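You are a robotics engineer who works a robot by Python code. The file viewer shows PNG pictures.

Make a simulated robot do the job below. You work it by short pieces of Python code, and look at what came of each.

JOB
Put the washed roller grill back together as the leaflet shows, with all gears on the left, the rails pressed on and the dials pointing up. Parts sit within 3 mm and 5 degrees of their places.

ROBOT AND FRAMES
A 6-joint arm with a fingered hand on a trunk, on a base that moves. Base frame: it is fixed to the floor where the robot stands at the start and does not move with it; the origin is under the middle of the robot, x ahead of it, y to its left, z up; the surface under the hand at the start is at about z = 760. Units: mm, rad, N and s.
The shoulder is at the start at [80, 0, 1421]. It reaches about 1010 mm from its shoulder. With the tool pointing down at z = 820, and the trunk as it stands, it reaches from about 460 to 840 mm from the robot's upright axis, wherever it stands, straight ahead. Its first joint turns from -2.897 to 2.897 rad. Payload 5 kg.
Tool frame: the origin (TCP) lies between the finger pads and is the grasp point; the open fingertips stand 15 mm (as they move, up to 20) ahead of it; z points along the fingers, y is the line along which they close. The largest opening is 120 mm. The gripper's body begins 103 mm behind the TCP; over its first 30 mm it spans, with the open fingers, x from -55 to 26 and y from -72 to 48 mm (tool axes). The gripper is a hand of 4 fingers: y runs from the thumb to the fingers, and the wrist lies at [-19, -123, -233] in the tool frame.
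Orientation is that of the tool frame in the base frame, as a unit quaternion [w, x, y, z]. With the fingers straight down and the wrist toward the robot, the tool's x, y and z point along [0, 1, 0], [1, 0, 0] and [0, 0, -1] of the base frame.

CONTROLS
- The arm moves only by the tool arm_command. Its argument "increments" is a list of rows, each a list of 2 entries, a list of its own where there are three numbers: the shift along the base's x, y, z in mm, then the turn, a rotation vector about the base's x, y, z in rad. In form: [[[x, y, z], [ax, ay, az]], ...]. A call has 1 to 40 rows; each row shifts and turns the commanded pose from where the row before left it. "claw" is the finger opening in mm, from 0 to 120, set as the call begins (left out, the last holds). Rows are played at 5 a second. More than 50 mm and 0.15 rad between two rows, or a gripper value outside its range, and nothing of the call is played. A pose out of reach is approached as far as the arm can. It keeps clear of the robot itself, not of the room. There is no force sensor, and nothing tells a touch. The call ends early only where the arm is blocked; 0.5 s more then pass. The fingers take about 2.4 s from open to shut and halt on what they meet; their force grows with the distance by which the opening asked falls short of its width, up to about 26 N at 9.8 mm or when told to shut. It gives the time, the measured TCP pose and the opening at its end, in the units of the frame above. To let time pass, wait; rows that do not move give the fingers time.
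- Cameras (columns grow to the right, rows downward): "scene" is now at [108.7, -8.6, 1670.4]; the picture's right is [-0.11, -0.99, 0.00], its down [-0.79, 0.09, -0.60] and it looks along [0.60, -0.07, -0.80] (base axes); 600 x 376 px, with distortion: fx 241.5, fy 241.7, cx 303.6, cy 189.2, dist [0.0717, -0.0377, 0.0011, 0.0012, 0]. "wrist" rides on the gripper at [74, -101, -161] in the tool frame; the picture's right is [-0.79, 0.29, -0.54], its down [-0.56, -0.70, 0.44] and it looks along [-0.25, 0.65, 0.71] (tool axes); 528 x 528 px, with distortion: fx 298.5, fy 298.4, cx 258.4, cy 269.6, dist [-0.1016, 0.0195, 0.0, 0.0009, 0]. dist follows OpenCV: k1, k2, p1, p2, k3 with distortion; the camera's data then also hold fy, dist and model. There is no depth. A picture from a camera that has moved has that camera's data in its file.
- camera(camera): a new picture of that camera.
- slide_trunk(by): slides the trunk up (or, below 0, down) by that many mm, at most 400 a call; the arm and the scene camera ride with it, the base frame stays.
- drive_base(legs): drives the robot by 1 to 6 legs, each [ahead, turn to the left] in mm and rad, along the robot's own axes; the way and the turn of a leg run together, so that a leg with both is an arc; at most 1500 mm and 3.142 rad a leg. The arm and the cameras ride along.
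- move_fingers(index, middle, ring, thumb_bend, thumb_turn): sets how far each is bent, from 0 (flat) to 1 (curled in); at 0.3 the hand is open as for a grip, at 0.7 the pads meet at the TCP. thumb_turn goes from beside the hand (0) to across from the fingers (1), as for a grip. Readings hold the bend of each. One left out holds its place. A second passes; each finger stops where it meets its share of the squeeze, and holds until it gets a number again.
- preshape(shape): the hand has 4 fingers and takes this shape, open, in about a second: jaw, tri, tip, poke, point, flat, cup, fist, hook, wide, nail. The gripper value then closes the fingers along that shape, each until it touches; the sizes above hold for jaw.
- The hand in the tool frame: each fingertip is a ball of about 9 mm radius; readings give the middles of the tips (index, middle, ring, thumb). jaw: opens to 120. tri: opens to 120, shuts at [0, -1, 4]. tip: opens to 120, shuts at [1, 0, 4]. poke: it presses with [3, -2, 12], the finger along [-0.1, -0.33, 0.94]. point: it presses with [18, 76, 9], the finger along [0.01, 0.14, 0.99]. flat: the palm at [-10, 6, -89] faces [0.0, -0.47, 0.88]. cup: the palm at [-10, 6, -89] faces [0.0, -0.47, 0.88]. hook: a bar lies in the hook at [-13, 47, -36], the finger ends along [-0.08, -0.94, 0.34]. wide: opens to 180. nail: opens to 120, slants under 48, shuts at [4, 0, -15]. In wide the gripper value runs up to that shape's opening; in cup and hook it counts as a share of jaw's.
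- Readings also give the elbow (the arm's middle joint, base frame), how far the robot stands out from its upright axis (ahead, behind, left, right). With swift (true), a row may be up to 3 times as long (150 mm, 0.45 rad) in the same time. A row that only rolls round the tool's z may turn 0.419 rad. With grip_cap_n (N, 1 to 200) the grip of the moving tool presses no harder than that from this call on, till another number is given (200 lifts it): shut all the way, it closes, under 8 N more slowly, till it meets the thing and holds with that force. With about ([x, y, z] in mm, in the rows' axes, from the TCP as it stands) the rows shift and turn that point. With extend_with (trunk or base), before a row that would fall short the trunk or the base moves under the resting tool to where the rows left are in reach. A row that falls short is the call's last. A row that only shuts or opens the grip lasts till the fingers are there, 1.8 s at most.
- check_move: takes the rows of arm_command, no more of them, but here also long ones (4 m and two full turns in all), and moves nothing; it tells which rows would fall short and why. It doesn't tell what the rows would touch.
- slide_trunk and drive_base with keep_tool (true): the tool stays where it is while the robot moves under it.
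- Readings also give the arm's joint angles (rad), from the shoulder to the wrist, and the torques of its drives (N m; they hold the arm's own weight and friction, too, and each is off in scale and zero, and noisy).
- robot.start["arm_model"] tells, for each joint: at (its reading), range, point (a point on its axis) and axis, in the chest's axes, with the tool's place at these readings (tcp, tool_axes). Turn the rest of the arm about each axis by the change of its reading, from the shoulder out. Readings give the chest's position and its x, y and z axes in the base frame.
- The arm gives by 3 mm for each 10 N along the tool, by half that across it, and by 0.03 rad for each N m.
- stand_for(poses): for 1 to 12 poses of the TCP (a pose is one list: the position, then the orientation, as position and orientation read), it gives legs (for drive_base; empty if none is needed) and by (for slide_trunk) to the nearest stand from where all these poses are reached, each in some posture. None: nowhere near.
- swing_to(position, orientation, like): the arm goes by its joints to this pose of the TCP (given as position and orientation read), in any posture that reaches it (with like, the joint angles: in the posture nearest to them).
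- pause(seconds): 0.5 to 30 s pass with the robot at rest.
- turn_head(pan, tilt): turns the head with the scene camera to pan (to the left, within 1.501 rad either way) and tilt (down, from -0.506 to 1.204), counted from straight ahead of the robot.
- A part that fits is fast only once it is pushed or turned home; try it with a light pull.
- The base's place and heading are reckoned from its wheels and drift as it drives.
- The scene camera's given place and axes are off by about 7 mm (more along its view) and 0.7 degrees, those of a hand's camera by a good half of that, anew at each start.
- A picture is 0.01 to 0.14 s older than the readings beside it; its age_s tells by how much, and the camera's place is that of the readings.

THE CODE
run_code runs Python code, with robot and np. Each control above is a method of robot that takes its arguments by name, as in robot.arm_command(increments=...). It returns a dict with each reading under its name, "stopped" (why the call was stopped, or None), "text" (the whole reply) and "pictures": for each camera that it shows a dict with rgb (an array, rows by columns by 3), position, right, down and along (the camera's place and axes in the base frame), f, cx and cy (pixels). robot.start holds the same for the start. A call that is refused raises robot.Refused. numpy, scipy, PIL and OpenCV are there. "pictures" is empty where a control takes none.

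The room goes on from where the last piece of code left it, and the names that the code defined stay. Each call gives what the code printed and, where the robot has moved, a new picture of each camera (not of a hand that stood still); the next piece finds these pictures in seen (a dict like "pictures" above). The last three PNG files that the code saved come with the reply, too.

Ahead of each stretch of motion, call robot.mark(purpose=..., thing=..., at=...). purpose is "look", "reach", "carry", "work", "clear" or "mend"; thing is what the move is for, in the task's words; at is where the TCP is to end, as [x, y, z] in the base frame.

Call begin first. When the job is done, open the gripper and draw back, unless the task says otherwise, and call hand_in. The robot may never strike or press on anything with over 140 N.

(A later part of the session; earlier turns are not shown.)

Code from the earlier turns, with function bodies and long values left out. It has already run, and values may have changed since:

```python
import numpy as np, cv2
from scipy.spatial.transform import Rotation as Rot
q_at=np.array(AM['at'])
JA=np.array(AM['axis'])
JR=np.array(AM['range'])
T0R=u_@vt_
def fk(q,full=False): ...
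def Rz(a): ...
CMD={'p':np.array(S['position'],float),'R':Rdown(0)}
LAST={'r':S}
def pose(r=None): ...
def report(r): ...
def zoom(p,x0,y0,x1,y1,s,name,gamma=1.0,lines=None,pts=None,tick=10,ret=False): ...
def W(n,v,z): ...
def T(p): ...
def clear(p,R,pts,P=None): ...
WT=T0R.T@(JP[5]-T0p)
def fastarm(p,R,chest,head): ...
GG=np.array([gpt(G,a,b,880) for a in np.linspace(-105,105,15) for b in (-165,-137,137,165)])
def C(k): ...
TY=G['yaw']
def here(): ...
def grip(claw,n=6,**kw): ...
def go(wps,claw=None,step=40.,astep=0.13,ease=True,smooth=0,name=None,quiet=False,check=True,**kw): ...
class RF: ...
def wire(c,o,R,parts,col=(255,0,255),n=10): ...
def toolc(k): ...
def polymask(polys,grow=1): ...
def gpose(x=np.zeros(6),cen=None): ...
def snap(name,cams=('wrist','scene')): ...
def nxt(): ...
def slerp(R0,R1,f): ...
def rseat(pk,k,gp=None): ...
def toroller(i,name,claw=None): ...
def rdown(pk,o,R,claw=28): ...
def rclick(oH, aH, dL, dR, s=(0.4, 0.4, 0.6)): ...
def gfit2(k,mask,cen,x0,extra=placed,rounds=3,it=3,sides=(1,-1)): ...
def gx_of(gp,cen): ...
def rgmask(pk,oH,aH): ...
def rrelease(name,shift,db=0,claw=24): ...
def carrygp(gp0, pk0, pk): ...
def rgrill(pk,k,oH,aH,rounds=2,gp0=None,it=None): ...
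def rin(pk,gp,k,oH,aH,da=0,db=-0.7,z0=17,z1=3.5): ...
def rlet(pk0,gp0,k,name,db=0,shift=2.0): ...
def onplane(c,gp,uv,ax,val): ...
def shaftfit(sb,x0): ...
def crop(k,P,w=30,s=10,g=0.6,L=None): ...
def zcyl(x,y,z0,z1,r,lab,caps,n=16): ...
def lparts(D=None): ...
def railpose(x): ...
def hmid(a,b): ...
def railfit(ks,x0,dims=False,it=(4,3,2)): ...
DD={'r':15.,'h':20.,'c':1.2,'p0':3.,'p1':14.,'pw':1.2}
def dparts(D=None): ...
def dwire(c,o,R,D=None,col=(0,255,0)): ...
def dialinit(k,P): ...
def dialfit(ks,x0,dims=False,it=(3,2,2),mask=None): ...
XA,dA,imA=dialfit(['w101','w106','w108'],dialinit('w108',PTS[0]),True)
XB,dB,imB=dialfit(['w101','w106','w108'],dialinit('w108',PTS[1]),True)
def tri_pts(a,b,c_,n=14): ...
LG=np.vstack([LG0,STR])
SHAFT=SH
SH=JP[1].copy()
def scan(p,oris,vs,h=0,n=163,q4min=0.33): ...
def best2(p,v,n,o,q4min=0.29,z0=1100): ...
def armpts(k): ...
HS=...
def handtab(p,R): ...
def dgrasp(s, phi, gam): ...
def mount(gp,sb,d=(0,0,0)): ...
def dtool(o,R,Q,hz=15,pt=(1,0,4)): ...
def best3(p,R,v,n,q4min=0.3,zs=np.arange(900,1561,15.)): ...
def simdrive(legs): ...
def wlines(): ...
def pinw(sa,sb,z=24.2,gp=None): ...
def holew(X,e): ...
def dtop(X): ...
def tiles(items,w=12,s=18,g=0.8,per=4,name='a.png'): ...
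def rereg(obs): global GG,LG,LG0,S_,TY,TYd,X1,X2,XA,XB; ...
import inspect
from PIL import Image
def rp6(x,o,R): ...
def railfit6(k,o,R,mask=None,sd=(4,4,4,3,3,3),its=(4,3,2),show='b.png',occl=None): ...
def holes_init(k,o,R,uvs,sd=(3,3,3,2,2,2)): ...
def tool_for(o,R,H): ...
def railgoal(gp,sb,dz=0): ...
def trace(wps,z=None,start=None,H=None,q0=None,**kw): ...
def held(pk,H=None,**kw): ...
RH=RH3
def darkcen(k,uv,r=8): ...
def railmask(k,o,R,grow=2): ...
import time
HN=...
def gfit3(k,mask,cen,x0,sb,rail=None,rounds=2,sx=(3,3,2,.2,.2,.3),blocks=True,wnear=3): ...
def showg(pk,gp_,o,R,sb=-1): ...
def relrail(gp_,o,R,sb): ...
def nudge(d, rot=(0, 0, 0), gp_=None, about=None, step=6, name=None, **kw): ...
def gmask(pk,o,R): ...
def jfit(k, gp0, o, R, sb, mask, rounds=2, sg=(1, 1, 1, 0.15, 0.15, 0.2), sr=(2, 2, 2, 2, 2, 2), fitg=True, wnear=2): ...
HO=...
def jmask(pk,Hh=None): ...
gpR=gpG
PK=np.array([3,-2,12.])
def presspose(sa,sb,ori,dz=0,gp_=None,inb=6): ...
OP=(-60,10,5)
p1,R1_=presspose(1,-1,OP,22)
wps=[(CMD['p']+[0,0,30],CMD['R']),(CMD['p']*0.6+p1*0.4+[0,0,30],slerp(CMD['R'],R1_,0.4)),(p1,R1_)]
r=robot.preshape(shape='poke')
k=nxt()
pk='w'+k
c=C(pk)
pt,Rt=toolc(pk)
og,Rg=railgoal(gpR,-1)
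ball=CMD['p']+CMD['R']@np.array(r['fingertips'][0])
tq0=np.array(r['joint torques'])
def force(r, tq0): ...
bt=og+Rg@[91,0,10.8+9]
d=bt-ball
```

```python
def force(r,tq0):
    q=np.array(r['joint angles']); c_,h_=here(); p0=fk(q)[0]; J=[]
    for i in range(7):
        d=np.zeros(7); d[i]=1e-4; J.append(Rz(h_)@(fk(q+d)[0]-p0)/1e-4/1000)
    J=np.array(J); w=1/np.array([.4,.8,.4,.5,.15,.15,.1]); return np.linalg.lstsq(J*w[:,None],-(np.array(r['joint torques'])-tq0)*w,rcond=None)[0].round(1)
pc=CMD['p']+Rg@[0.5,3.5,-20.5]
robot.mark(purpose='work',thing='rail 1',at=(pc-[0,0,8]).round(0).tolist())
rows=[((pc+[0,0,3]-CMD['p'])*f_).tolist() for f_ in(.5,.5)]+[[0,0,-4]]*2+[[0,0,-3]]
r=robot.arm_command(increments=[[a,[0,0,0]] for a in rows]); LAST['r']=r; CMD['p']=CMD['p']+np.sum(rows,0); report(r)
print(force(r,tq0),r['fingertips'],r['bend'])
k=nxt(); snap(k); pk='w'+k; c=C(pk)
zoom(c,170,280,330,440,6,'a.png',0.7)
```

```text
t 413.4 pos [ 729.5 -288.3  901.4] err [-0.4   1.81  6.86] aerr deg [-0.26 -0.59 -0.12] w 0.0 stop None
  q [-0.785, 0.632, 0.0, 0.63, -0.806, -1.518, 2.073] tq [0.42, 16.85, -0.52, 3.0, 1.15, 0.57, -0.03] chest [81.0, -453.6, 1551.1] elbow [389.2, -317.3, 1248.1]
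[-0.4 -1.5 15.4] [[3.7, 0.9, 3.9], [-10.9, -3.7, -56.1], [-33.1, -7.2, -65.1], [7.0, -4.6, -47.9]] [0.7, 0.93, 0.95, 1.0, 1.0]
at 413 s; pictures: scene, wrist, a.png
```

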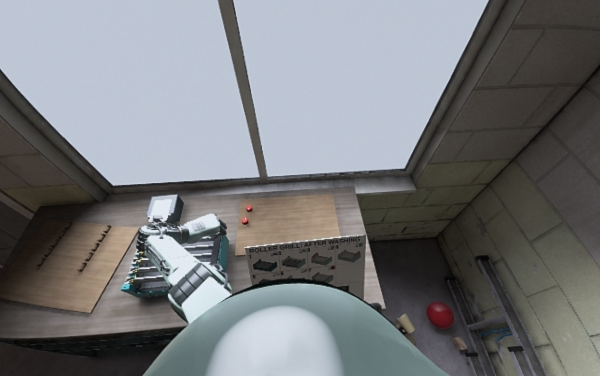

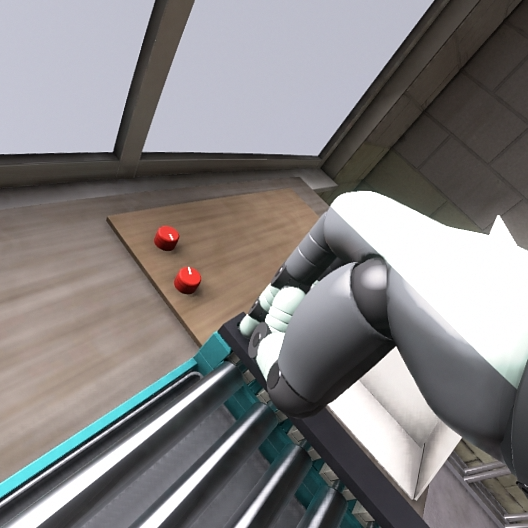

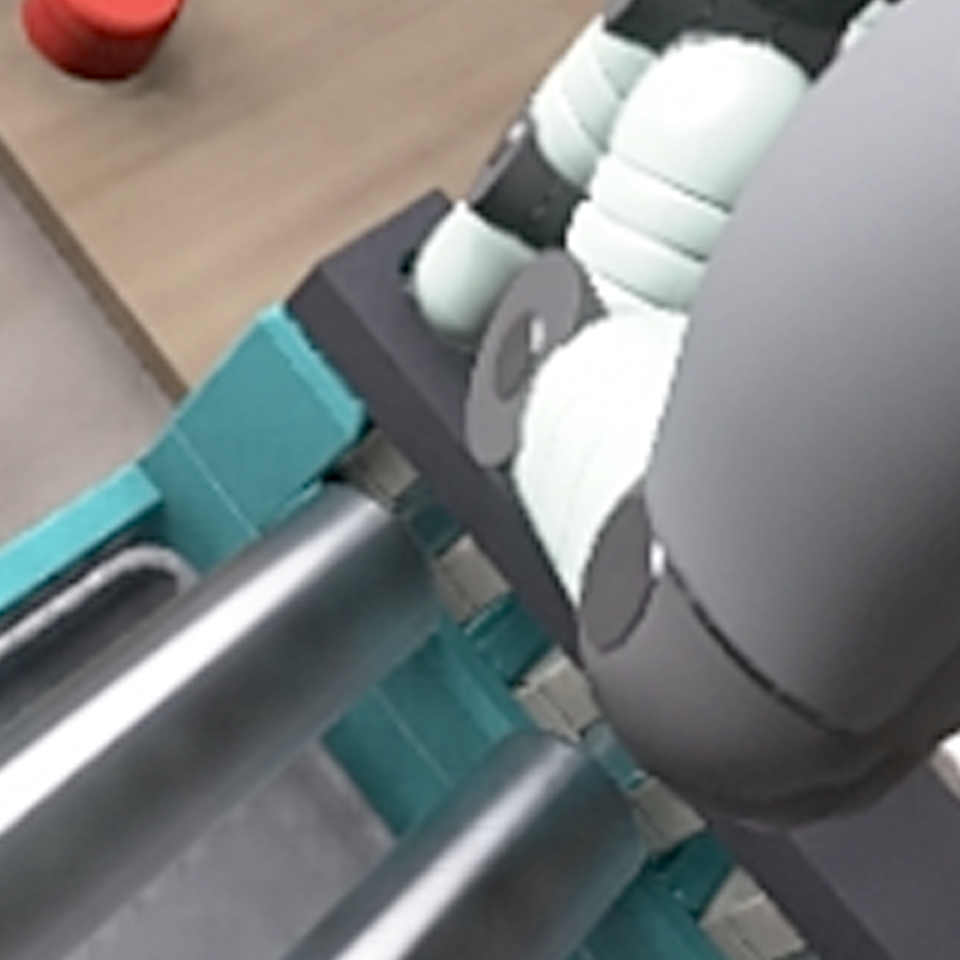

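```python
r=go([(CMD['p']-[0,0,7],CMD['R'])],step=3.5,ease=False)
print(force(r,tq0),r['fingertips'],r['bend'])
k=nxt(); snap(k); pk='w'+k; c=C(pk)
zoom(c,170,280,330,440,6,'a.png',0.7)
```

```text
t 414.3 pos [ 729.7 -288.6  901.2] err [-0.2   1.51 13.66] aerr deg [-0.32 -0.95 -0.21] w 0.0 stop None
  q [-0.787, 0.648, 0.0, 0.595, -0.812, -1.508, 2.091] tq [0.69, 10.74, -0.8, 1.05, 2.77, 2.21, -0.2] chest [79.0, -453.3, 1552.6] elbow [391.6, -315.2, 1249.5]
[-4.5 -2.3 29. ] [[3.7, 0.9, 3.9], [-10.9, -3.7, -56.1], [-33.1, -7.2, -65.1], [7.4, -4.2, -48.6]] [0.7, 0.93, 0.95, 1.0, 1.0]
at 414 s; pictures: scene, wrist, a.png
```

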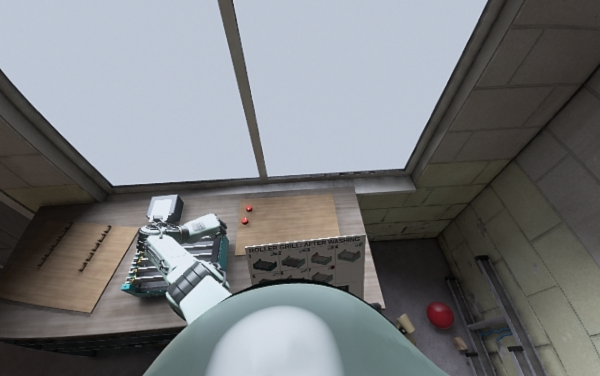

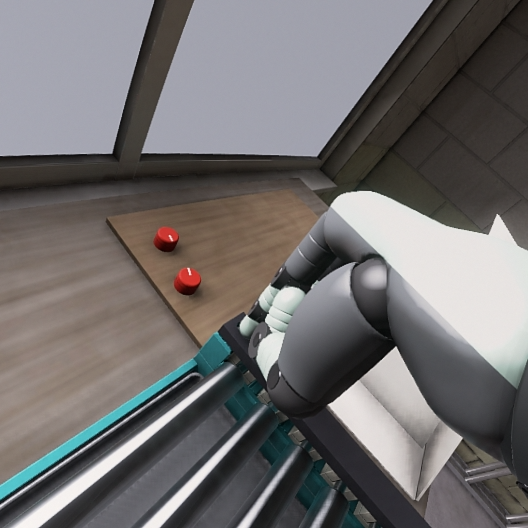

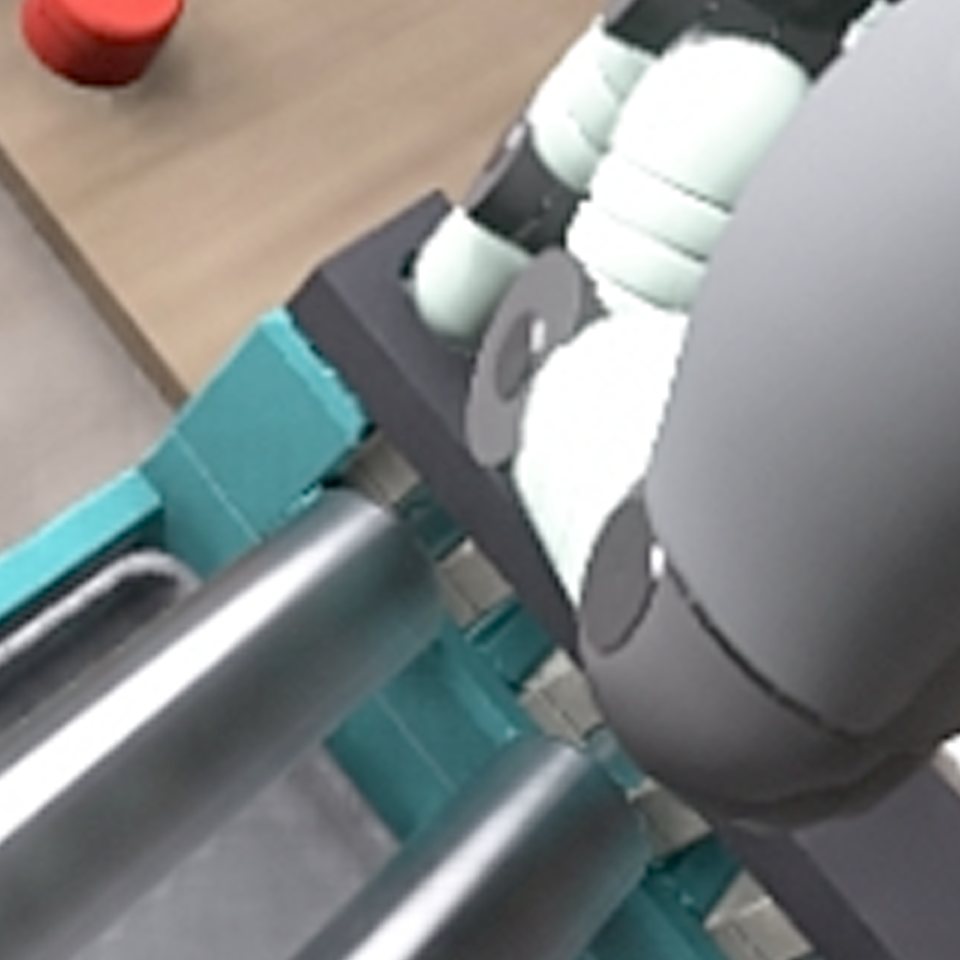

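```python
pf=CMD['p'].copy(); Rq=CMD['R']
pn=pf+Rg@[-181,-1.5,0]
robot.mark(purpose='work',thing='rail 1',at=pn.round(0).tolist())
wps=[(pf+[0,0,30],Rq),(pf+Rg@[-30,0,34],Rq),(pn+Rg@[30,0,34],Rq),(pn+[0,0,28],Rq)]
k=nxt(); r=go(wps,step=35,smooth=1,name=k); tq0=np.array(r['joint torques']); pk='w'+k; c=C(pk)
pt,Rt=toolc(pk)
print('ball in rail',Rg.T@(pt+Rt@np.array(r['fingertips'][0])-og))
zoom(c,0,130,330,440,3,'a.png',0.7,lines=wire(c,*railgoal(gpR,-1),lparts(),(0,255,0)),pts=[pt+Rt@PK])
```

```text
t 416.4 pos [ 550.8 -249.5  917.3] err [-3.1  -1.65  1.64] aerr deg [-0.08 -0.2  -0.04] w 0.0 stop None
  q [-1.065, 0.246, 0.0, 1.312, -0.756, -1.922, 2.059] tq [0.7, 16.92, -0.17, 7.66, -1.47, -0.72, 0.18] chest [83.4, -454.3, 1552.0] elbow [248.9, -361.7, 1165.1]
ball in rail [-92.08   0.26  36.38]
at 416 s; pictures: scene, wrist, a.png
```

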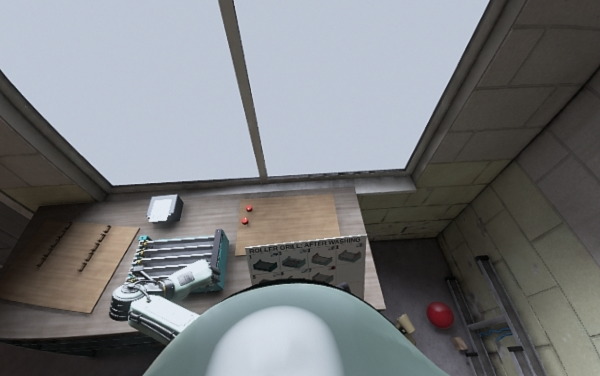

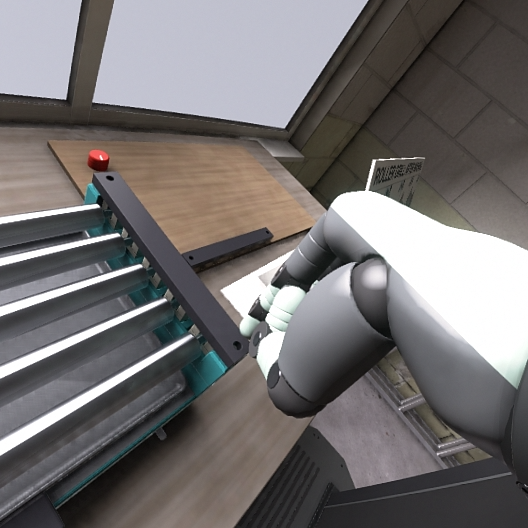

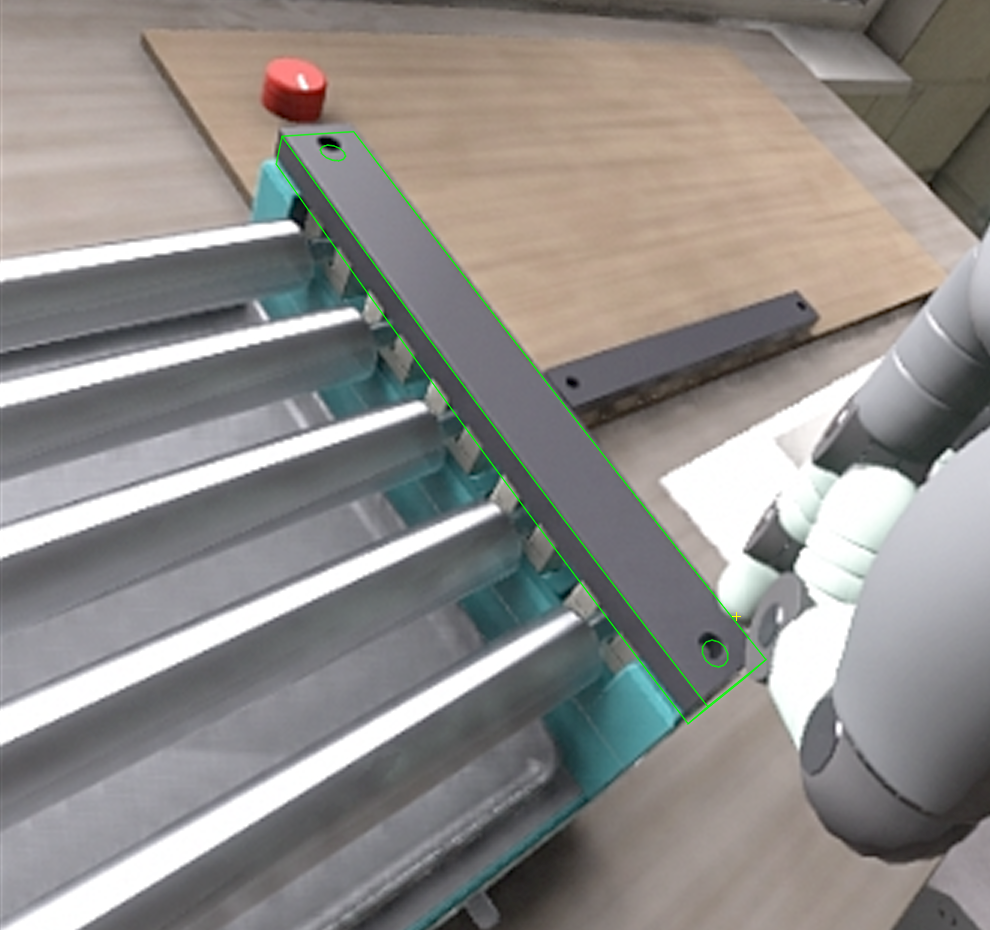

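```python
pn2=pn+Rg@[4.5,0,0]+[0,0,1]
rows=[(pn2+[0,0,17]-CMD['p']).tolist()]+[[0,0,-5],[0,0,-4],[0,0,-4],[0,0,-4]]
r=robot.arm_command(increments=[[a,[0,0,0]] for a in rows]); LAST['r']=r; CMD['p']=CMD['p']+np.sum(rows,0); report(r)
print(force(r,tq0),r['fingertips'],r['bend'])
k=nxt(); snap(k); pk='w'+k; c=C(pk)
zoom(c,60,140,300,400,4,'a.png',0.7)
```

```text
t 417.6 pos [ 558.  -248.4  902.5] err [-0.26  0.54 13.85] aerr deg [-0.18 -1.06 -0.31] w 0.0 stop None
  q [-1.058, 0.267, 0.0, 1.229, -0.752, -1.873, 2.105] tq [0.49, 7.5, -0.3, 0.36, 3.32, 1.78, -0.34] chest [80.1, -454.4, 1552.1] elbow [260.6, -358.9, 1169.5]
[-2.7 -3.  30.3] [[3.7, 0.9, 3.9], [-10.9, -3.7, -56.1], [-33.6, -7.6, -66.3], [7.4, -4.2, -48.6]] [0.71, 0.93, 0.95, 1.0, 1.0]
at 418 s; pictures: scene, wrist, a.png
```

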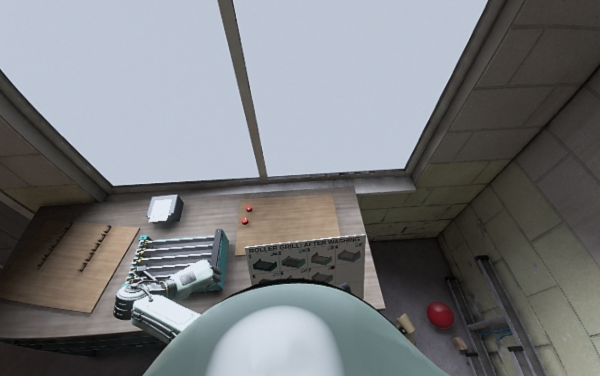

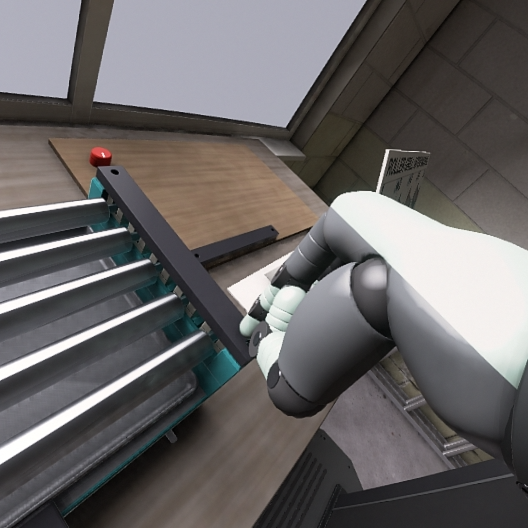

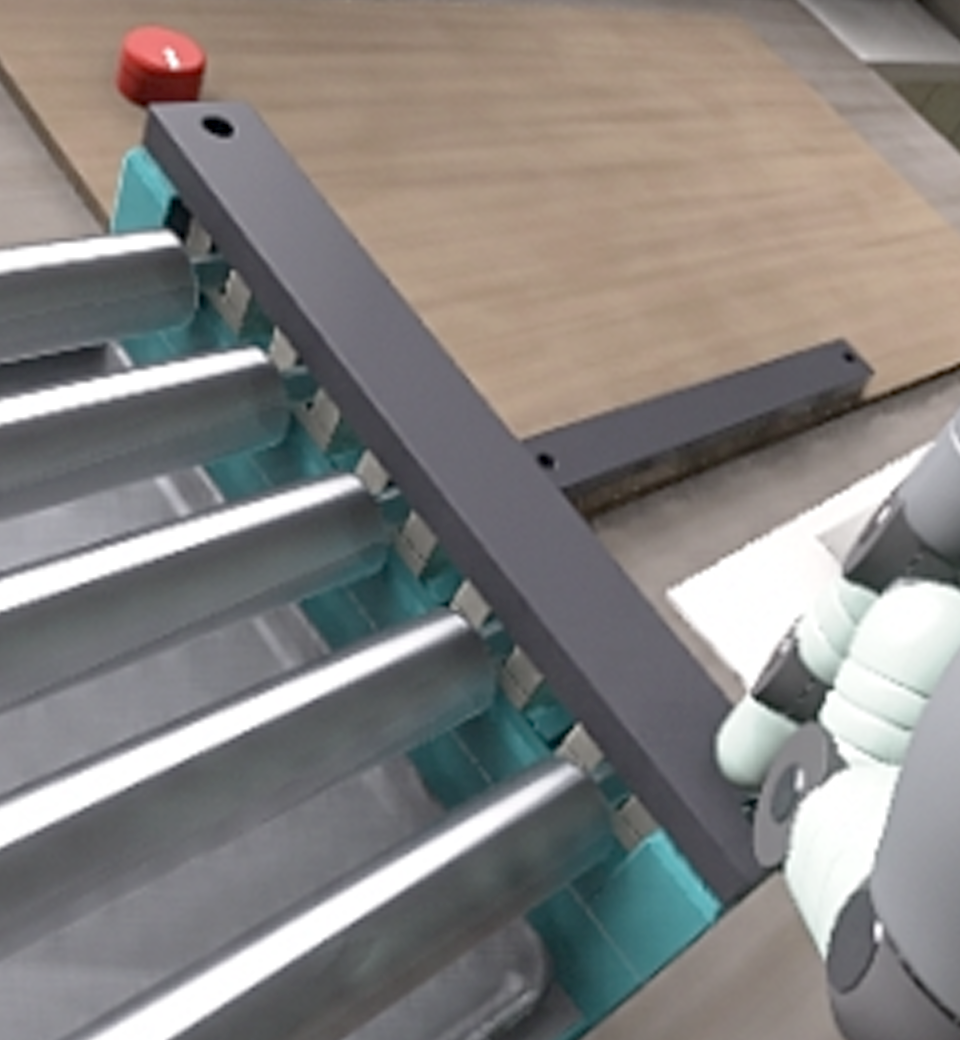

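```python
Hc=(np.array([20.0,0.3,-2.6]),RH[1].copy())
pcK,RcK=tool_for(*railgoal(gpR,-1),Hc)
robot.mark(purpose='reach',thing='rail 1',at=pcK.round(0).tolist())
wps=[(CMD['p']+[0,0,32],CMD['R']),(pcK+[0,0,48],RcK)]
trace(wps,step=30,smooth=1)
r=go(wps,step=30,smooth=1)
r=robot.preshape(shape='nail'); LAST['r']=r; print(r['fingertips'],r['width'])
```

```text
[ 603. -110.  905.] 0.0 114.0 59.0  [-1.05  0.28  1.23 -0.75 -1.87  2.08]
[ 610. -110.  917.] 0.0 113.0 71.0  [-1.02  0.3   1.24 -0.73 -1.91  2.08]
[ 624. -110.  921.] 0.0 110.0 76.0  [-0.97  0.35  1.2  -0.67 -1.94  2.14]
[ 639. -110.  922.] 0.0 106.0 78.0  [-0.91  0.41  1.13 -0.6  -1.95  2.21]
[ 654. -110.  923.] 0.0 104.0 79.0  [-0.86  0.46  1.06 -0.53 -1.96  2.29]
[ 665. -110.  923.] 0.0 103.0 81.0  [-0.82  0.5   1.   -0.48 -1.96  2.35]
[ 672. -110.  923.] 0.0 102.0 81.0  [-0.8   0.53  0.97 -0.45 -1.95  2.37]
t 419.5 pos [ 626.5 -265.6  924.2] err [-0.04 -0.15  1.02] aerr deg [-0.12 -0.19 -0.11] w 0.0 stop None
  q [-0.806, 0.51, 0.0, 1.007, -0.457, -1.97, 2.365] tq [0.86, 21.99, 0.06, 7.52, -0.99, -0.85, 0.22] chest [83.6, -452.5, 1550.4] elbow [351.6, -334.7, 1215.5]
[[-0.2, 65.1, 4.1], [-10.9, -3.7, -56.1], [-33.6, -7.6, -66.3], [0.0, -66.4, 3.0]] 109.6
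at 420 s; pictures: scene, wrist
```

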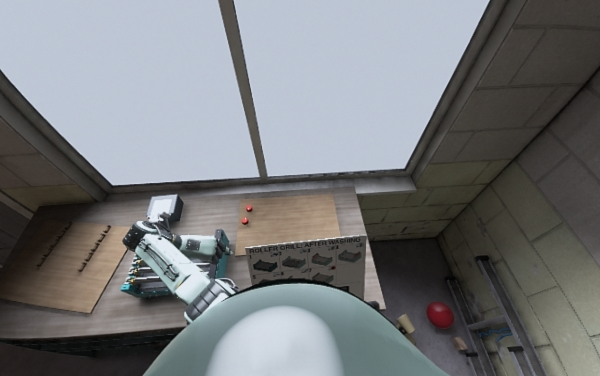

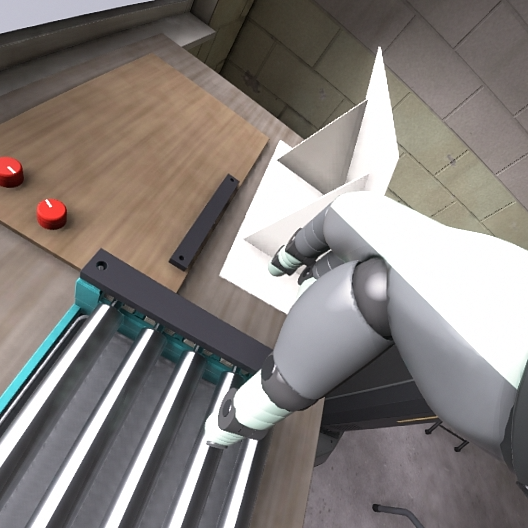

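```python
dz=[2,3,3,3,3,4,6,8,8,5,3]; print(sum(dz))
r=robot.arm_command(increments=[[[0,0,-z_],[0,0,0]] for z_ in dz],claw=34); LAST['r']=r; CMD['p']=CMD['p']-[0,0,sum(dz)]; report(r); tq0=np.array(r['joint torques'])
print(r['fingertips'])
k=nxt(); snap(k); pk='w'+k; c=C(pk)
o,R=railfit6(pk,*railgoal(gpR,-1),mask=polymask(HO,2),show=None)
pt,Rt=toolc(pk); print('tips in rail',(np.array(r['fingertips'])[[0,3]]@Rt.T+pt-o)@R)
zoom(c,70,200,400,430,3,'a.png',0.7,lines=wire(c,o,R,lparts(),(0,255,0)))
```

```text
48
t 423.4 pos [ 624.4 -265.   875.8] err [-2.14  0.45  0.62] aerr deg [-0.13 -0.19  0.  ] w 34.8 stop None
  q [-0.806, 0.55, 0.0, 0.792, -0.433, -1.812, 2.445] tq [0.97, 21.74, -0.7, 7.34, -1.02, -1.15, 0.11] chest [84.2, -452.5, 1550.0] elbow [365.4, -327.2, 1225.3]
[[4.4, 25.6, -15.4], [-11.9, -4.1, -56.8], [-33.6, -7.6, -66.3], [3.1, -28.1, -17.4]]
dx [ 0.66 -0.39 -0.47 -0.89  0.19 -0.35] cost 0.114 in tool [21.85 -0.2  -1.06] [-1.4  -2.34 -0.34]
tips in rail [[-18.16 -26.03  12.98]
 [-19.25  27.61  16.25]]
at 423 s; pictures: scene, wrist, a.png
```

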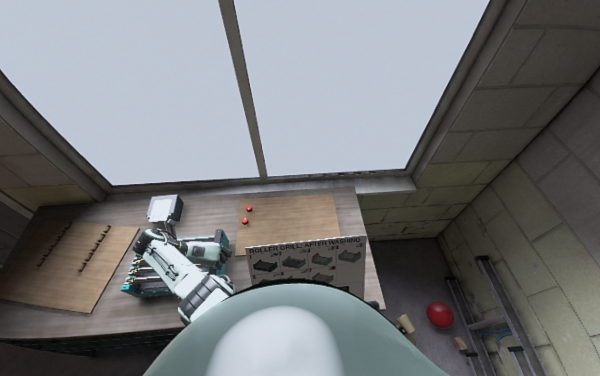

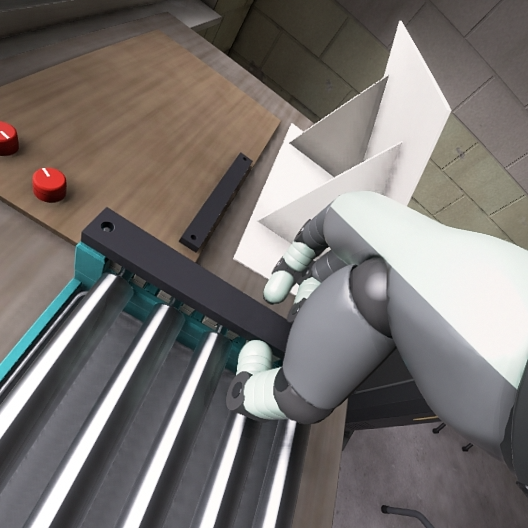

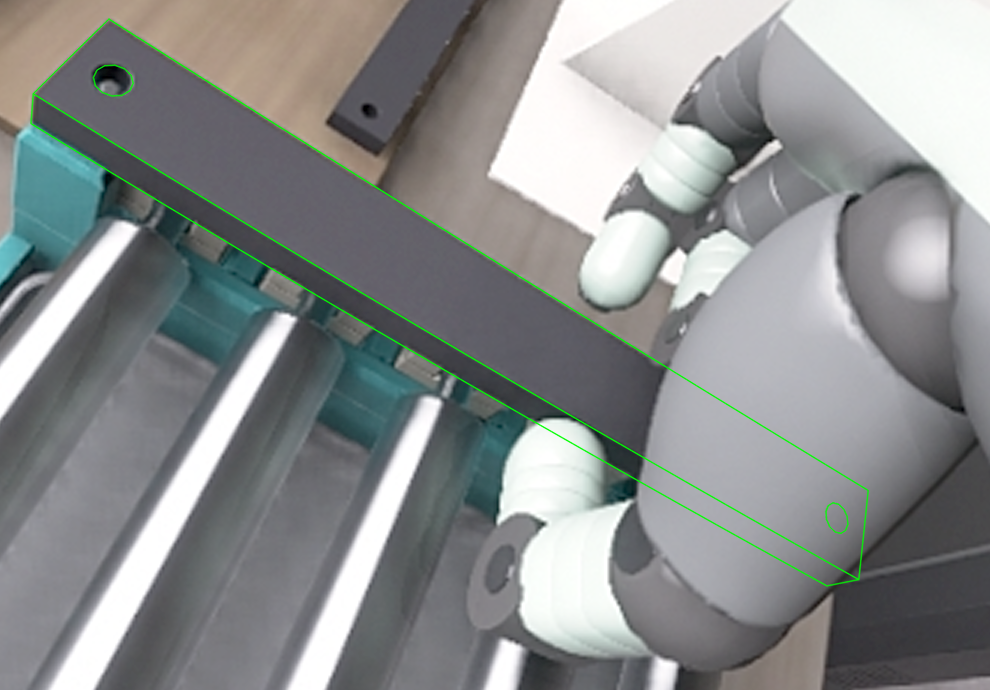

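```python
r=go([(CMD['p']-[0,0,2.5],CMD['R'])],step=3)
r=grip(0,1,grip_cap_n=6); tq0=np.array(r['joint torques'])
k=nxt(); snap(k); pka='w'+k
robot.mark(purpose='work',thing='rail 1',at=(CMD['p']+[0,0,5]).round(0).tolist())
k=nxt(); r=go([(CMD['p']+[0,0,5],CMD['R'])],step=2.5,ease=False,name=k); pk='w'+k
print(force(r,tq0),r['fingertips'])
a=zoom(C(pka),65,195,165,315,7,'',0.6,ret=True); b=zoom(C(pk),65,195,165,315,7,'',0.6,ret=True); Image.fromarray(np.hstack([a,b])).save('a.png')
```

```text
t 423.9 pos [ 624.5 -265.2  873.8] err [-2.04  0.25  1.12] aerr deg [-0.12 -0.19 -0.11] w 34.7 stop None
  q [-0.808, 0.553, 0.0, 0.778, -0.431, -1.805, 2.449] tq [0.75, 22.36, -0.09, 7.08, -0.99, -0.97, 0.24] chest [84.3, -452.4, 1550.0] elbow [363.8, -327.1, 1226.0]
t 425.6 pos [ 624.4 -265.4  875. ] err [-2.14  0.05  2.32] aerr deg [-0.13 -0.19  0.  ] w 18.6 stop None
  q [-0.808, 0.555, 0.0, 0.778, -0.431, -1.805, 2.449] tq [1.73, 21.22, -0.58, 6.51, -1.14, -1.23, 0.17] chest [84.0, -452.2, 1550.0] elbow [363.8, -327.1, 1226.0]
  tips [[5.3, 17.2, -14.8], [-10.1, -3.6, -62.5], [-33.0, -7.9, -71.7], [4.1, -21.3, -15.9]] bend [0.73, 0.97, 0.99, 0.48, 1.0]
t 426.5 pos [ 624.3 -264.5  877.1] err [-2.24  0.95 -0.58] aerr deg [-0.23 -0.06  0.  ] w 17.0 stop None
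  q [-0.808, 0.552, 0.0, 0.792, -0.433, -1.815, 2.443] tq [2.31, 25.44, -0.39, 7.84, -1.86, -1.52, 0.29] chest [85.0, -451.6, 1550.4] elbow [362.9, -326.7, 1226.2]
[-1.   0.3 -5.9] [[5.1, 17.1, -13.8], [-11.6, -3.7, -69.5], [-33.3, -6.8, -78.0], [3.8, -22.4, -16.2]]
at 426 s; pictures: scene, wrist, a.png
```

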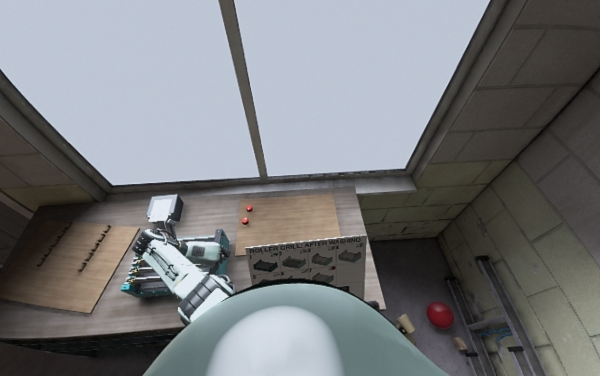

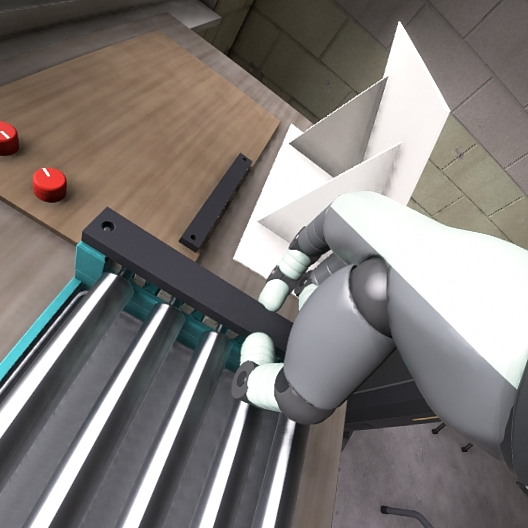

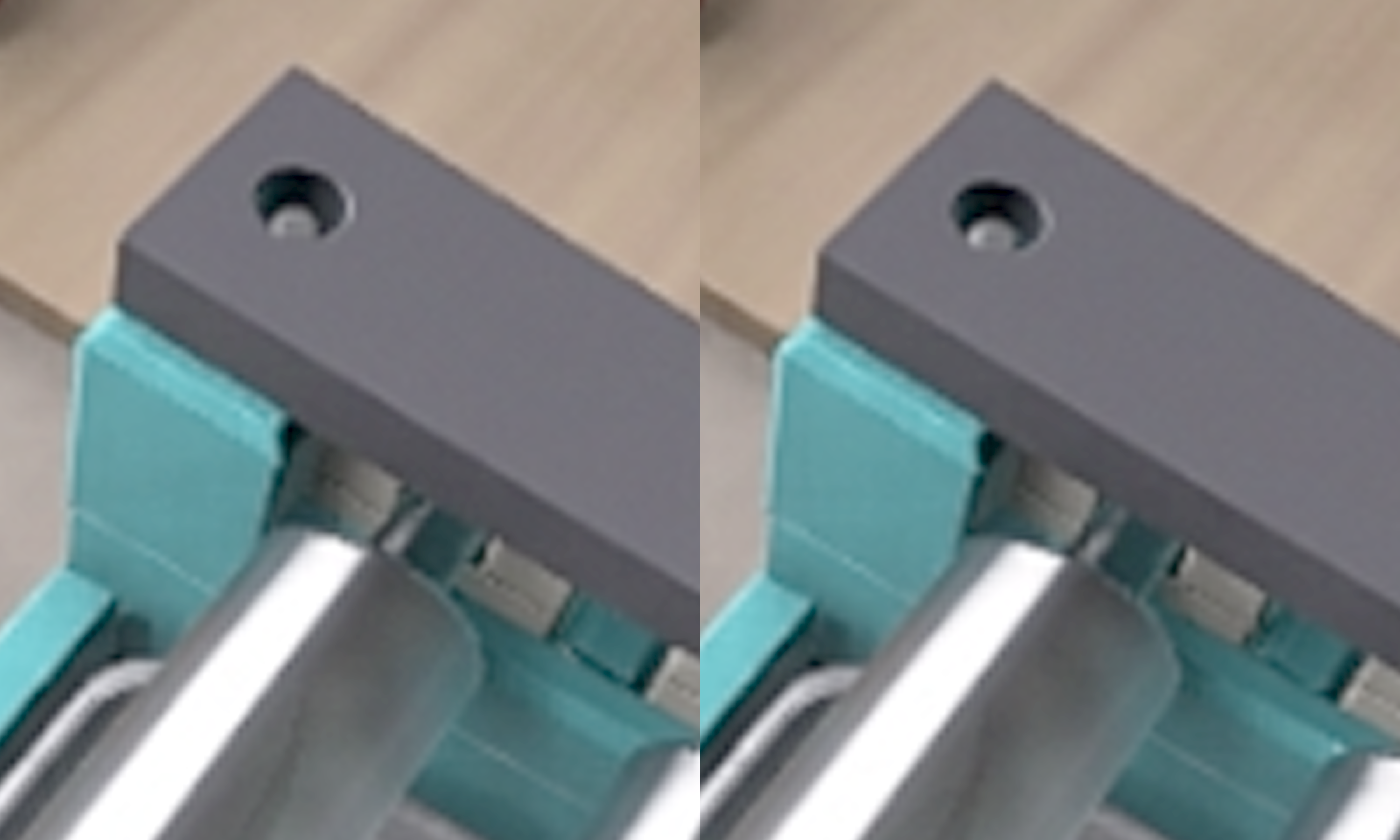

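```python
a=zoom(C(pka),160,270,260,380,7,'',0.6,ret=True); b=zoom(C(pk),160,270,260,380,7,'',0.6,ret=True); Image.fromarray(np.hstack([a,b])).save('a.png')
for k_ in (pka,pk):
    o_,R_=railfit6(k_,o,R,mask=polymask(HN,2),show=None,its=(3,2))
    print(T(o_).round(2),np.degrees(Rot.from_matrix(Rg.T@R_).as_rotvec()).round(2))
```

```text
dx [-0.37 -0.77  0.22 -0.12  0.17  0.02] cost 0.116 in tool [22.11  0.42 -2.55] [-1.51 -2.49 -0.26]
[ 691.75 -111.35  878.2 ] [-1.01  0.36 -0.33]
dx [-0.09 -0.17  0.08 -0.09  0.3  -0.05] cost 0.122 in tool [21.96  0.28 -0.82] [-1.31 -2.51 -0.19]
[ 692.03 -110.75  878.05] [-0.98  0.49 -0.41]
at 426 s; pictures: a.png
```

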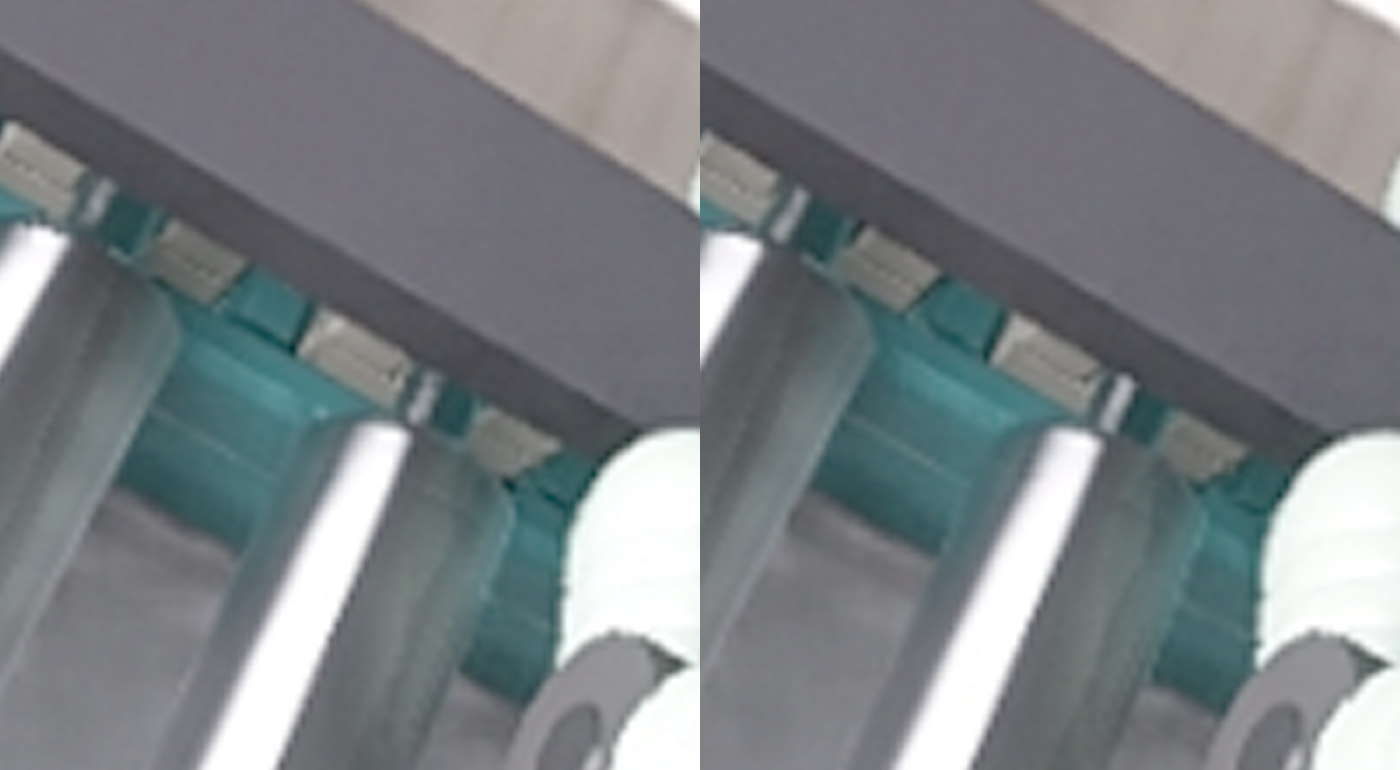

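```python
robot.mark(purpose='clear',thing='rail 1',at=(CMD['p']+[0,0,40]).round(0).tolist())
r=grip(36,1)
k=nxt(); snap(k)
print(HS.shape if hasattr(HS,'shape') else HS, DD, XA, XB, SHAFT)
```

```text
t 428.2 pos [ 625.6 -263.3  878.2] err [-0.94  2.15  0.52] aerr deg [-0.23 -0.06  0.  ] w 35.8 stop None
  q [-0.808, 0.55, 0.0, 0.799, -0.433, -1.819, 2.442] tq [0.99, 22.56, -0.4, 6.73, -1.02, -0.99, 0.2] chest [83.7, -452.2, 1551.1] elbow [362.9, -326.7, 1226.2]
  tips [[2.6, 27.1, -14.8], [-11.6, -4.9, -55.7], [-33.0, -8.1, -66.0], [3.2, -28.5, -16.2]] bend [0.7, 0.93, 0.95, 0.48, 1.0]
(24, 4) {'r': 14.8, 'h': 20.3, 'c': 1.7, 'p0': 2.1, 'p1': 12.7, 'pw': 1.3} [ 884.86 -424.7   153.62    0.13] [ 820.56 -392.48  -39.03    0.21] {1: array([-104.76,  105.4 ,  -73.3 ]), -1: array([-104.76, -105.6 ,  -73.3 ])}
at 428 s; pictures: scene, wrist
```

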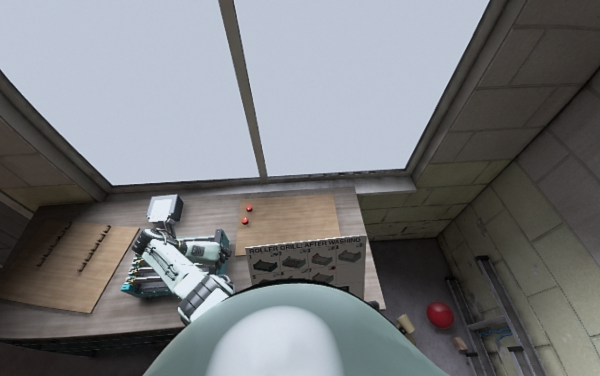

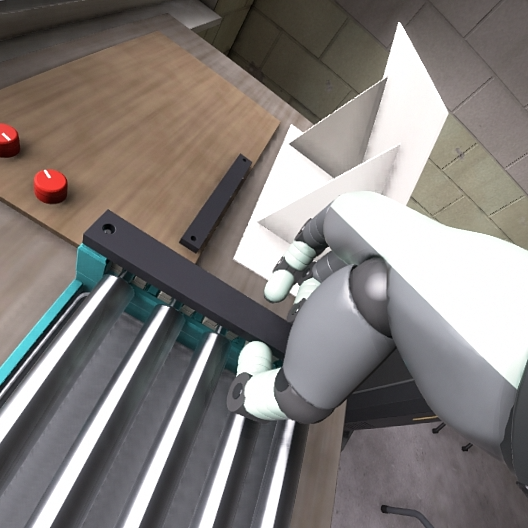

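```python
print(JR.round(2)); print(JA.round(3)); print(q_at); print(SH,WT); print(HS.round(0).tolist())
print('LG',T(LG).min(0),T(LG).max(0),len(LG),'GG',T(GG).min(0),T(GG).max(0),len(GG))
```

```text
[[-2.86  2.86]
 [-1.15  2.16]
 [ 0.    0.  ]
 [ 0.24  2.57]
 [-2.86  2.86]
 [-2.01  2.01]
 [-3.    3.  ]]
[[ 0.    0.   -1.  ]
 [ 0.21 -0.98  0.  ]
 [ 0.    0.    0.  ]
 [ 0.21 -0.98  0.  ]
 [ 0.77  0.17  0.62]
 [ 0.13 -0.99  0.1 ]
 [ 0.6   0.   -0.8 ]]
[-0.22  0.48  0.    1.76 -0.13 -1.6   0.17]
[79.9 -0.1  0.1] [ -19.48 -122.9  -233.  ]
[[1.0, 24.0, 5.0, 10.0], [8.0, 25.0, 19.0, 1.0], [-6.0, 25.0, 19.0, 1.0], [3.0, 32.0, -12.0, 10.0], [6.0, 48.0, -34.0, 11.0], [10.0, 45.0, -82.0, 14.0], [-11.0, -5.0, -56.0, 10.0], [-12.0, 15.0, -45.0, 11.0], [-33.0, -8.0, -64.0, 10.0], [-33.0, 12.0, -52.0, 11.0], [-40.0, 40.0, -88.0, 16.0], [0.0, -25.0, 4.0, 10.0], [7.0, -26.0, 18.0, 1.0], [-7.0, -26.0, 18.0, 1.0], [0.0, -36.0, -19.0, 11.0], [0.0, -42.0, -52.0, 15.0], [3.0, -35.0, -88.0, 25.0], [-42.0, -55.0, -118.0, 18.0], [-42.0, 30.0, -118.0, 18.0], [10.0, 30.0, -118.0, 18.0], [10.0, -55.0, -118.0, 18.0], [74.0, -101.0, -161.0, 22.0], [40.0, -90.0, -175.0, 12.0], [-19.0, -100.0, -195.0, 38.0]]
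LG [ 495.74 -677.84  755.64] [ 685.57 -249.47 1023.86] 1740 GG [ 588.6  -119.94  884.77] [798.66 210.09 884.77] 60
at 428 s; pictures: none, as the robot has not moved
```

```python
JAu=np.array([a/np.linalg.norm(a) if np.linalg.norm(a)>0 else a for a in JA])
def rod(a,t): K=np.array([[0,-a[2],a[1]],[a[2],0,-a[0]],[-a[1],a[0],0]]); return np.eye(3)+np.sin(t)*K+(1-np.cos(t))*K@K
def sp1(a,u,v):
    u=u-a*(a@u); v=v-a*(a@v); return np.arctan2(a@np.cross(u,v),u@v)
wrap=lambda t:(t+np.pi)%(2*np.pi)-np.pi
_q=np.array(q_at,float); _P=fk(_q,True)[2]
_u0=_P[3]-_P[1]; _h0=np.arctan2(*(_P[5]-SH)[[1,0]])
def fullik(p,R,chest,head):
    r=fastarm(p,R,chest,head)
    if r is None: return []
    q4,_,pts=r; Rc=Rz(head); P=(pts-chest)@Rc; w=P[5]-SH; h=np.arctan2(w[1],w[0]); t1=-(h-_h0); R1=rod(JAu[0],t1)
    t2=sp1(JAu[1],_u0,R1.T@(P[3]-P[1])); t4=q4-q_at[3]; Ra=R1@rod(JAu[1],t2)@rod(JAu[3],t4); M=Ra.T@Rc.T@R@T0R.T
    a5,a6,a7=JAu[4:7]; v=M@a7; d=a5@a6; al=(d*(a6@a7)-a5@v)/(d*d-1); be=(d*(a5@v)-a6@a7)/(d*d-1); cr=np.cross(a5,a6); g2=(1-al*al-be*be-2*al*be*d)/(cr@cr)
    if g2<0: return []
    out=[]
    for sg in(1,-1):
        z=al*a5+be*a6+sg*np.sqrt(g2)*cr; t6=sp1(a6,a7,z); t5=sp1(a5,z,v); N=(rod(a5,t5)@rod(a6,t6)).T@M; e=np.cross(a7,a6); t7=sp1(a7,e,N@e)
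        q=np.array(q_at,float)+[t1,t2,0,t4,t5,t6,t7]; q[4:]=wrap(q[4:]); out.append((q,pts))
    return out
c_,h_=here(); p,R=pose(LAST['r'])
for q,_ in fullik(p,R,c_,h_): print(q.round(3))
print(LAST['r']['joint angles'])
t0=time.time()
for _ in range(200): fullik(p,R,c_,h_)
print((time.time()-t0)/200)
print(len(LG))
```

```text
[-0.81  0.56  0.    0.78 -0.43 -1.81  2.44]
[-0.81  0.56  0.    0.78  2.71  1.81 -0.7 ]
[-0.808, 0.55, 0.0, 0.799, -0.433, -1.819, 2.442]
0.0016408395767211915
1740
at 428 s; pictures: none, as the robot has not moved
```

```python
LGs=LG[::3]
def armtab(pts):
    P=T(pts); out=999
    for a,b,r_ in((1,3,60),(3,4,52),(4,5,46),(5,6,52)):
        for f_ in np.linspace(0,1,5):
            x=P[a]*(1-f_)+P[b]*f_; dn=max(470-x[0],0); dz=x[2]-766 if x[2]>766 else (min(x[2]-720,0)); out=min(out,np.hypot(dn,dz)-r_)
    return out
def lim(q): return min(q[1]+0.31,q[3]-0.27,2.57-q[3],2.86-abs(q[4]),2.01-abs(q[5]),3.0-abs(q[6]))
def feas(p,R,n,v,zs=np.arange(900,1561,30.),h=0,ml=0.05):
    out=[]
    for z in zs:
        S=[(q,pts) for q,pts in fullik(p,R,W(n,v,z),TY+np.radians(h)) if lim(q)>ml]
        if not S: continue
        pts=S[0][1]; cl=min(clear(p,R,pts,LGs).min(),clear(p,R,pts,GG)[:4].min(),armtab(pts))
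        if cl>20: out+=[(z,q,cl) for q,_ in S]
    return out
gp=gpose()
cand=[]
for s_ in(1,-1):
  for phi in(0,10,20,30,40,50):
    for gam in range(-60,61,15):
        Q=dgrasp(s_,phi,gam); ht=handtab(*dtool(*mount(gp,1),Q))
        if ht>3: cand.append((s_,phi,gam,round(ht)))
print(cand)
```

```text
[(1, 0, 0, 4), (1, 10, -15, 10), (1, 10, 0, 20), (1, 10, 15, 9), (1, 20, -30, 8), (1, 20, -15, 13), (1, 20, 0, 18), (1, 20, 15, 12), (1, 20, 30, 3), (1, 30, -30, 6), (1, 30, -15, 11), (1, 30, 0, 16), (1, 30, 15, 10), (1, 30, 30, 6), (1, 40, -30, 5), (1, 40, -15, 10), (1, 40, 0, 15), (1, 40, 15, 9), (1, 40, 30, 4), (1, 50, -30, 4), (1, 50, -15, 9), (1, 50, 0, 14), (1, 50, 15, 8), (1, 50, 30, 4), (-1, 20, 0, 7), (-1, 20, 15, 10), (-1, 20, 30, 6), (-1, 30, -30, 4), (-1, 30, -15, 10), (-1, 30, 0, 16), (-1, 30, 15, 10), (-1, 30, 30, 5), (-1, 40, -30, 4), (-1, 40, -15, 9), (-1, 40, 0, 15), (-1, 40, 15, 9), (-1, 40, 30, 4), (-1, 50, -30, 4), (-1, 50, -15, 8), (-1, 50, 0, 14), (-1, 50, 15, 8), (-1, 50, 30, 3)]
at 428 s; pictures: none, as the robot has not moved
```

```python
t0=time.time()
def rng(F): 
    if not F: return '-'
    a=[z for z,q,_ in F if q[5]<0]; b=[z for z,q,_ in F if q[5]>0]
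    return ('n%d-%d'%(min(a),max(a)) if a else '')+(' p%d-%d'%(min(b),max(b)) if b else '')
for s_,phi,gam,ht in cand:
    if ht<6 or phi>40: continue
    Q=dgrasp(s_,phi,gam); line='%2d %2d %3d ht%2d |'%(s_,phi,gam,ht)
    for X in(XA,XB):
        line+=' '+'/'.join(rng(feas(*dtool(*railpose(X),Q),180,v,zs=np.arange(900,1561,40.))) for v in(0,))+' |'
    for sb in(1,-1):
        line+=' '+'/'.join(rng(feas(*dtool(*mount(gp,sb,(-25,0,0)),Q),n,0,zs=np.arange(1000,1561,60.))) for n in(180,90))+' |'
    print(line)
print(time.time()-t0)
```

```text
1 10 -15 ht10 | n1140-1260 p1140-1260 | - | n1540-1540 p1540-1540/n1540-1540 p1540-1540 | n1480-1480 p1480-1480/n1060-1480 p1060-1480 |
 1 10   0 ht20 | n1180-1340 p1180-1340 | - | -/n1540-1540 p1540-1540 | n1480-1540 p1480-1540/n1060-1540 p1060-1540 |
 1 10  15 ht 9 | n1260-1380 p1260-1380 | - | -/- | n1540-1540 p1540-1540/n1480-1540 p1480-1540 |
 1 20 -30 ht 8 | n1100-1220 p1100-1220 | - | n1540-1540 p1540-1540/n1480-1540 p1480-1540 |  p1420-1480/n1000-1360 p1000-1480 |
 1 20 -15 ht13 | n1180-1300 p1180-1300 | - | -/n1540-1540 p1540-1540 | n1480-1540 p1480-1540/n1060-1540 p1060-1540 |
 1 20   0 ht18 | n1260-1380 p1260-1380 | - | -/- | n1540-1540 p1540-1540/n1120-1540 p1120-1540 |
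 1 20  15 ht12 | n1300-1420 p1300-1420 | - | -/- | -/n1540-1540 p1540-1540 |
 1 30 -30 ht 6 | n1060-1260 p1060-1260 | - | -/n1540-1540 p1480-1540 | n1060-1540 p1060-1540/n1000-1420 p1000-1480 |
 1 30 -15 ht11 | n1100-1340 p1100-1340 | - | -/ p1540-1540 | n1540-1540 p1480-1540/n1060-1420 p1060-1540 |
 1 30   0 ht16 | n1260-1420 p1260-1420 | - | -/- | n1540-1540 p1540-1540/n1120-1180 p1120-1540 |
 1 30  15 ht10 | - | - | -/- | -/n1180-1180 p1180-1540 |
 1 30  30 ht 6 | - | - | -/- | -/- |
 1 40 -15 ht10 | n1180-1380 p1180-1380 | - | -/n1540-1540 p1540-1540 | n1480-1480 p1480-1540/n1000-1480 p1000-1540 |
 1 40   0 ht15 | - | - | -/- | -/n1120-1480 p1120-1540 |
 1 40  15 ht 9 | - | - | -/- | -/n1180-1240 p1180-1540 |
-1 20   0 ht 7 | - | - | n1420-1540 p1360-1540/n1000-1480 p1000-1480 | -/n1540-1540 p1540-1540 |
-1 20  15 ht10 | - | n1220-1220 p1220-1220 | n1480-1480 p1420-1480/n1000-1480 p1000-1480 | n1540-1540 p1540-1540/n1480-1540 p1480-1540 |
-1 20  30 ht 6 | - | n1180-1300 p1180-1300 | n1000-1000 p1000-1000/n1000-1360 p1000-1420 | -/n1480-1480 p1480-1480 |
-1 30 -15 ht10 | n1300-1420 p1300-1420 | - | n1480-1540 p1480-1540/n1180-1540 p1180-1540 | -/- |
-1 30   0 ht16 | - | - | n1480-1540 p1360-1540/n1120-1540 p1120-1540 | -/n1540-1540 p1540-1540 |
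-1 30  15 ht10 | - | - | n1540-1540 p1480-1540/n1000-1360 p1000-1480 | -/n1540-1540 p1540-1540 |
-1 40 -15 ht 9 | n1340-1380 p1340-1380 | - | n1540-1540 p1540-1540/n1240-1420 p1240-1540 | -/- |
-1 40   0 ht15 | - | - | n1540-1540 p1420-1540/n1240-1420 p1240-1540 | -/- |
-1 40  15 ht 9 | - | - | n1540-1540 p1480-1540/n1240-1420 p1240-1540 | -/ p1540-1540 |
2.9323935508728027
at 428 s; pictures: none, as the robot has not moved
```

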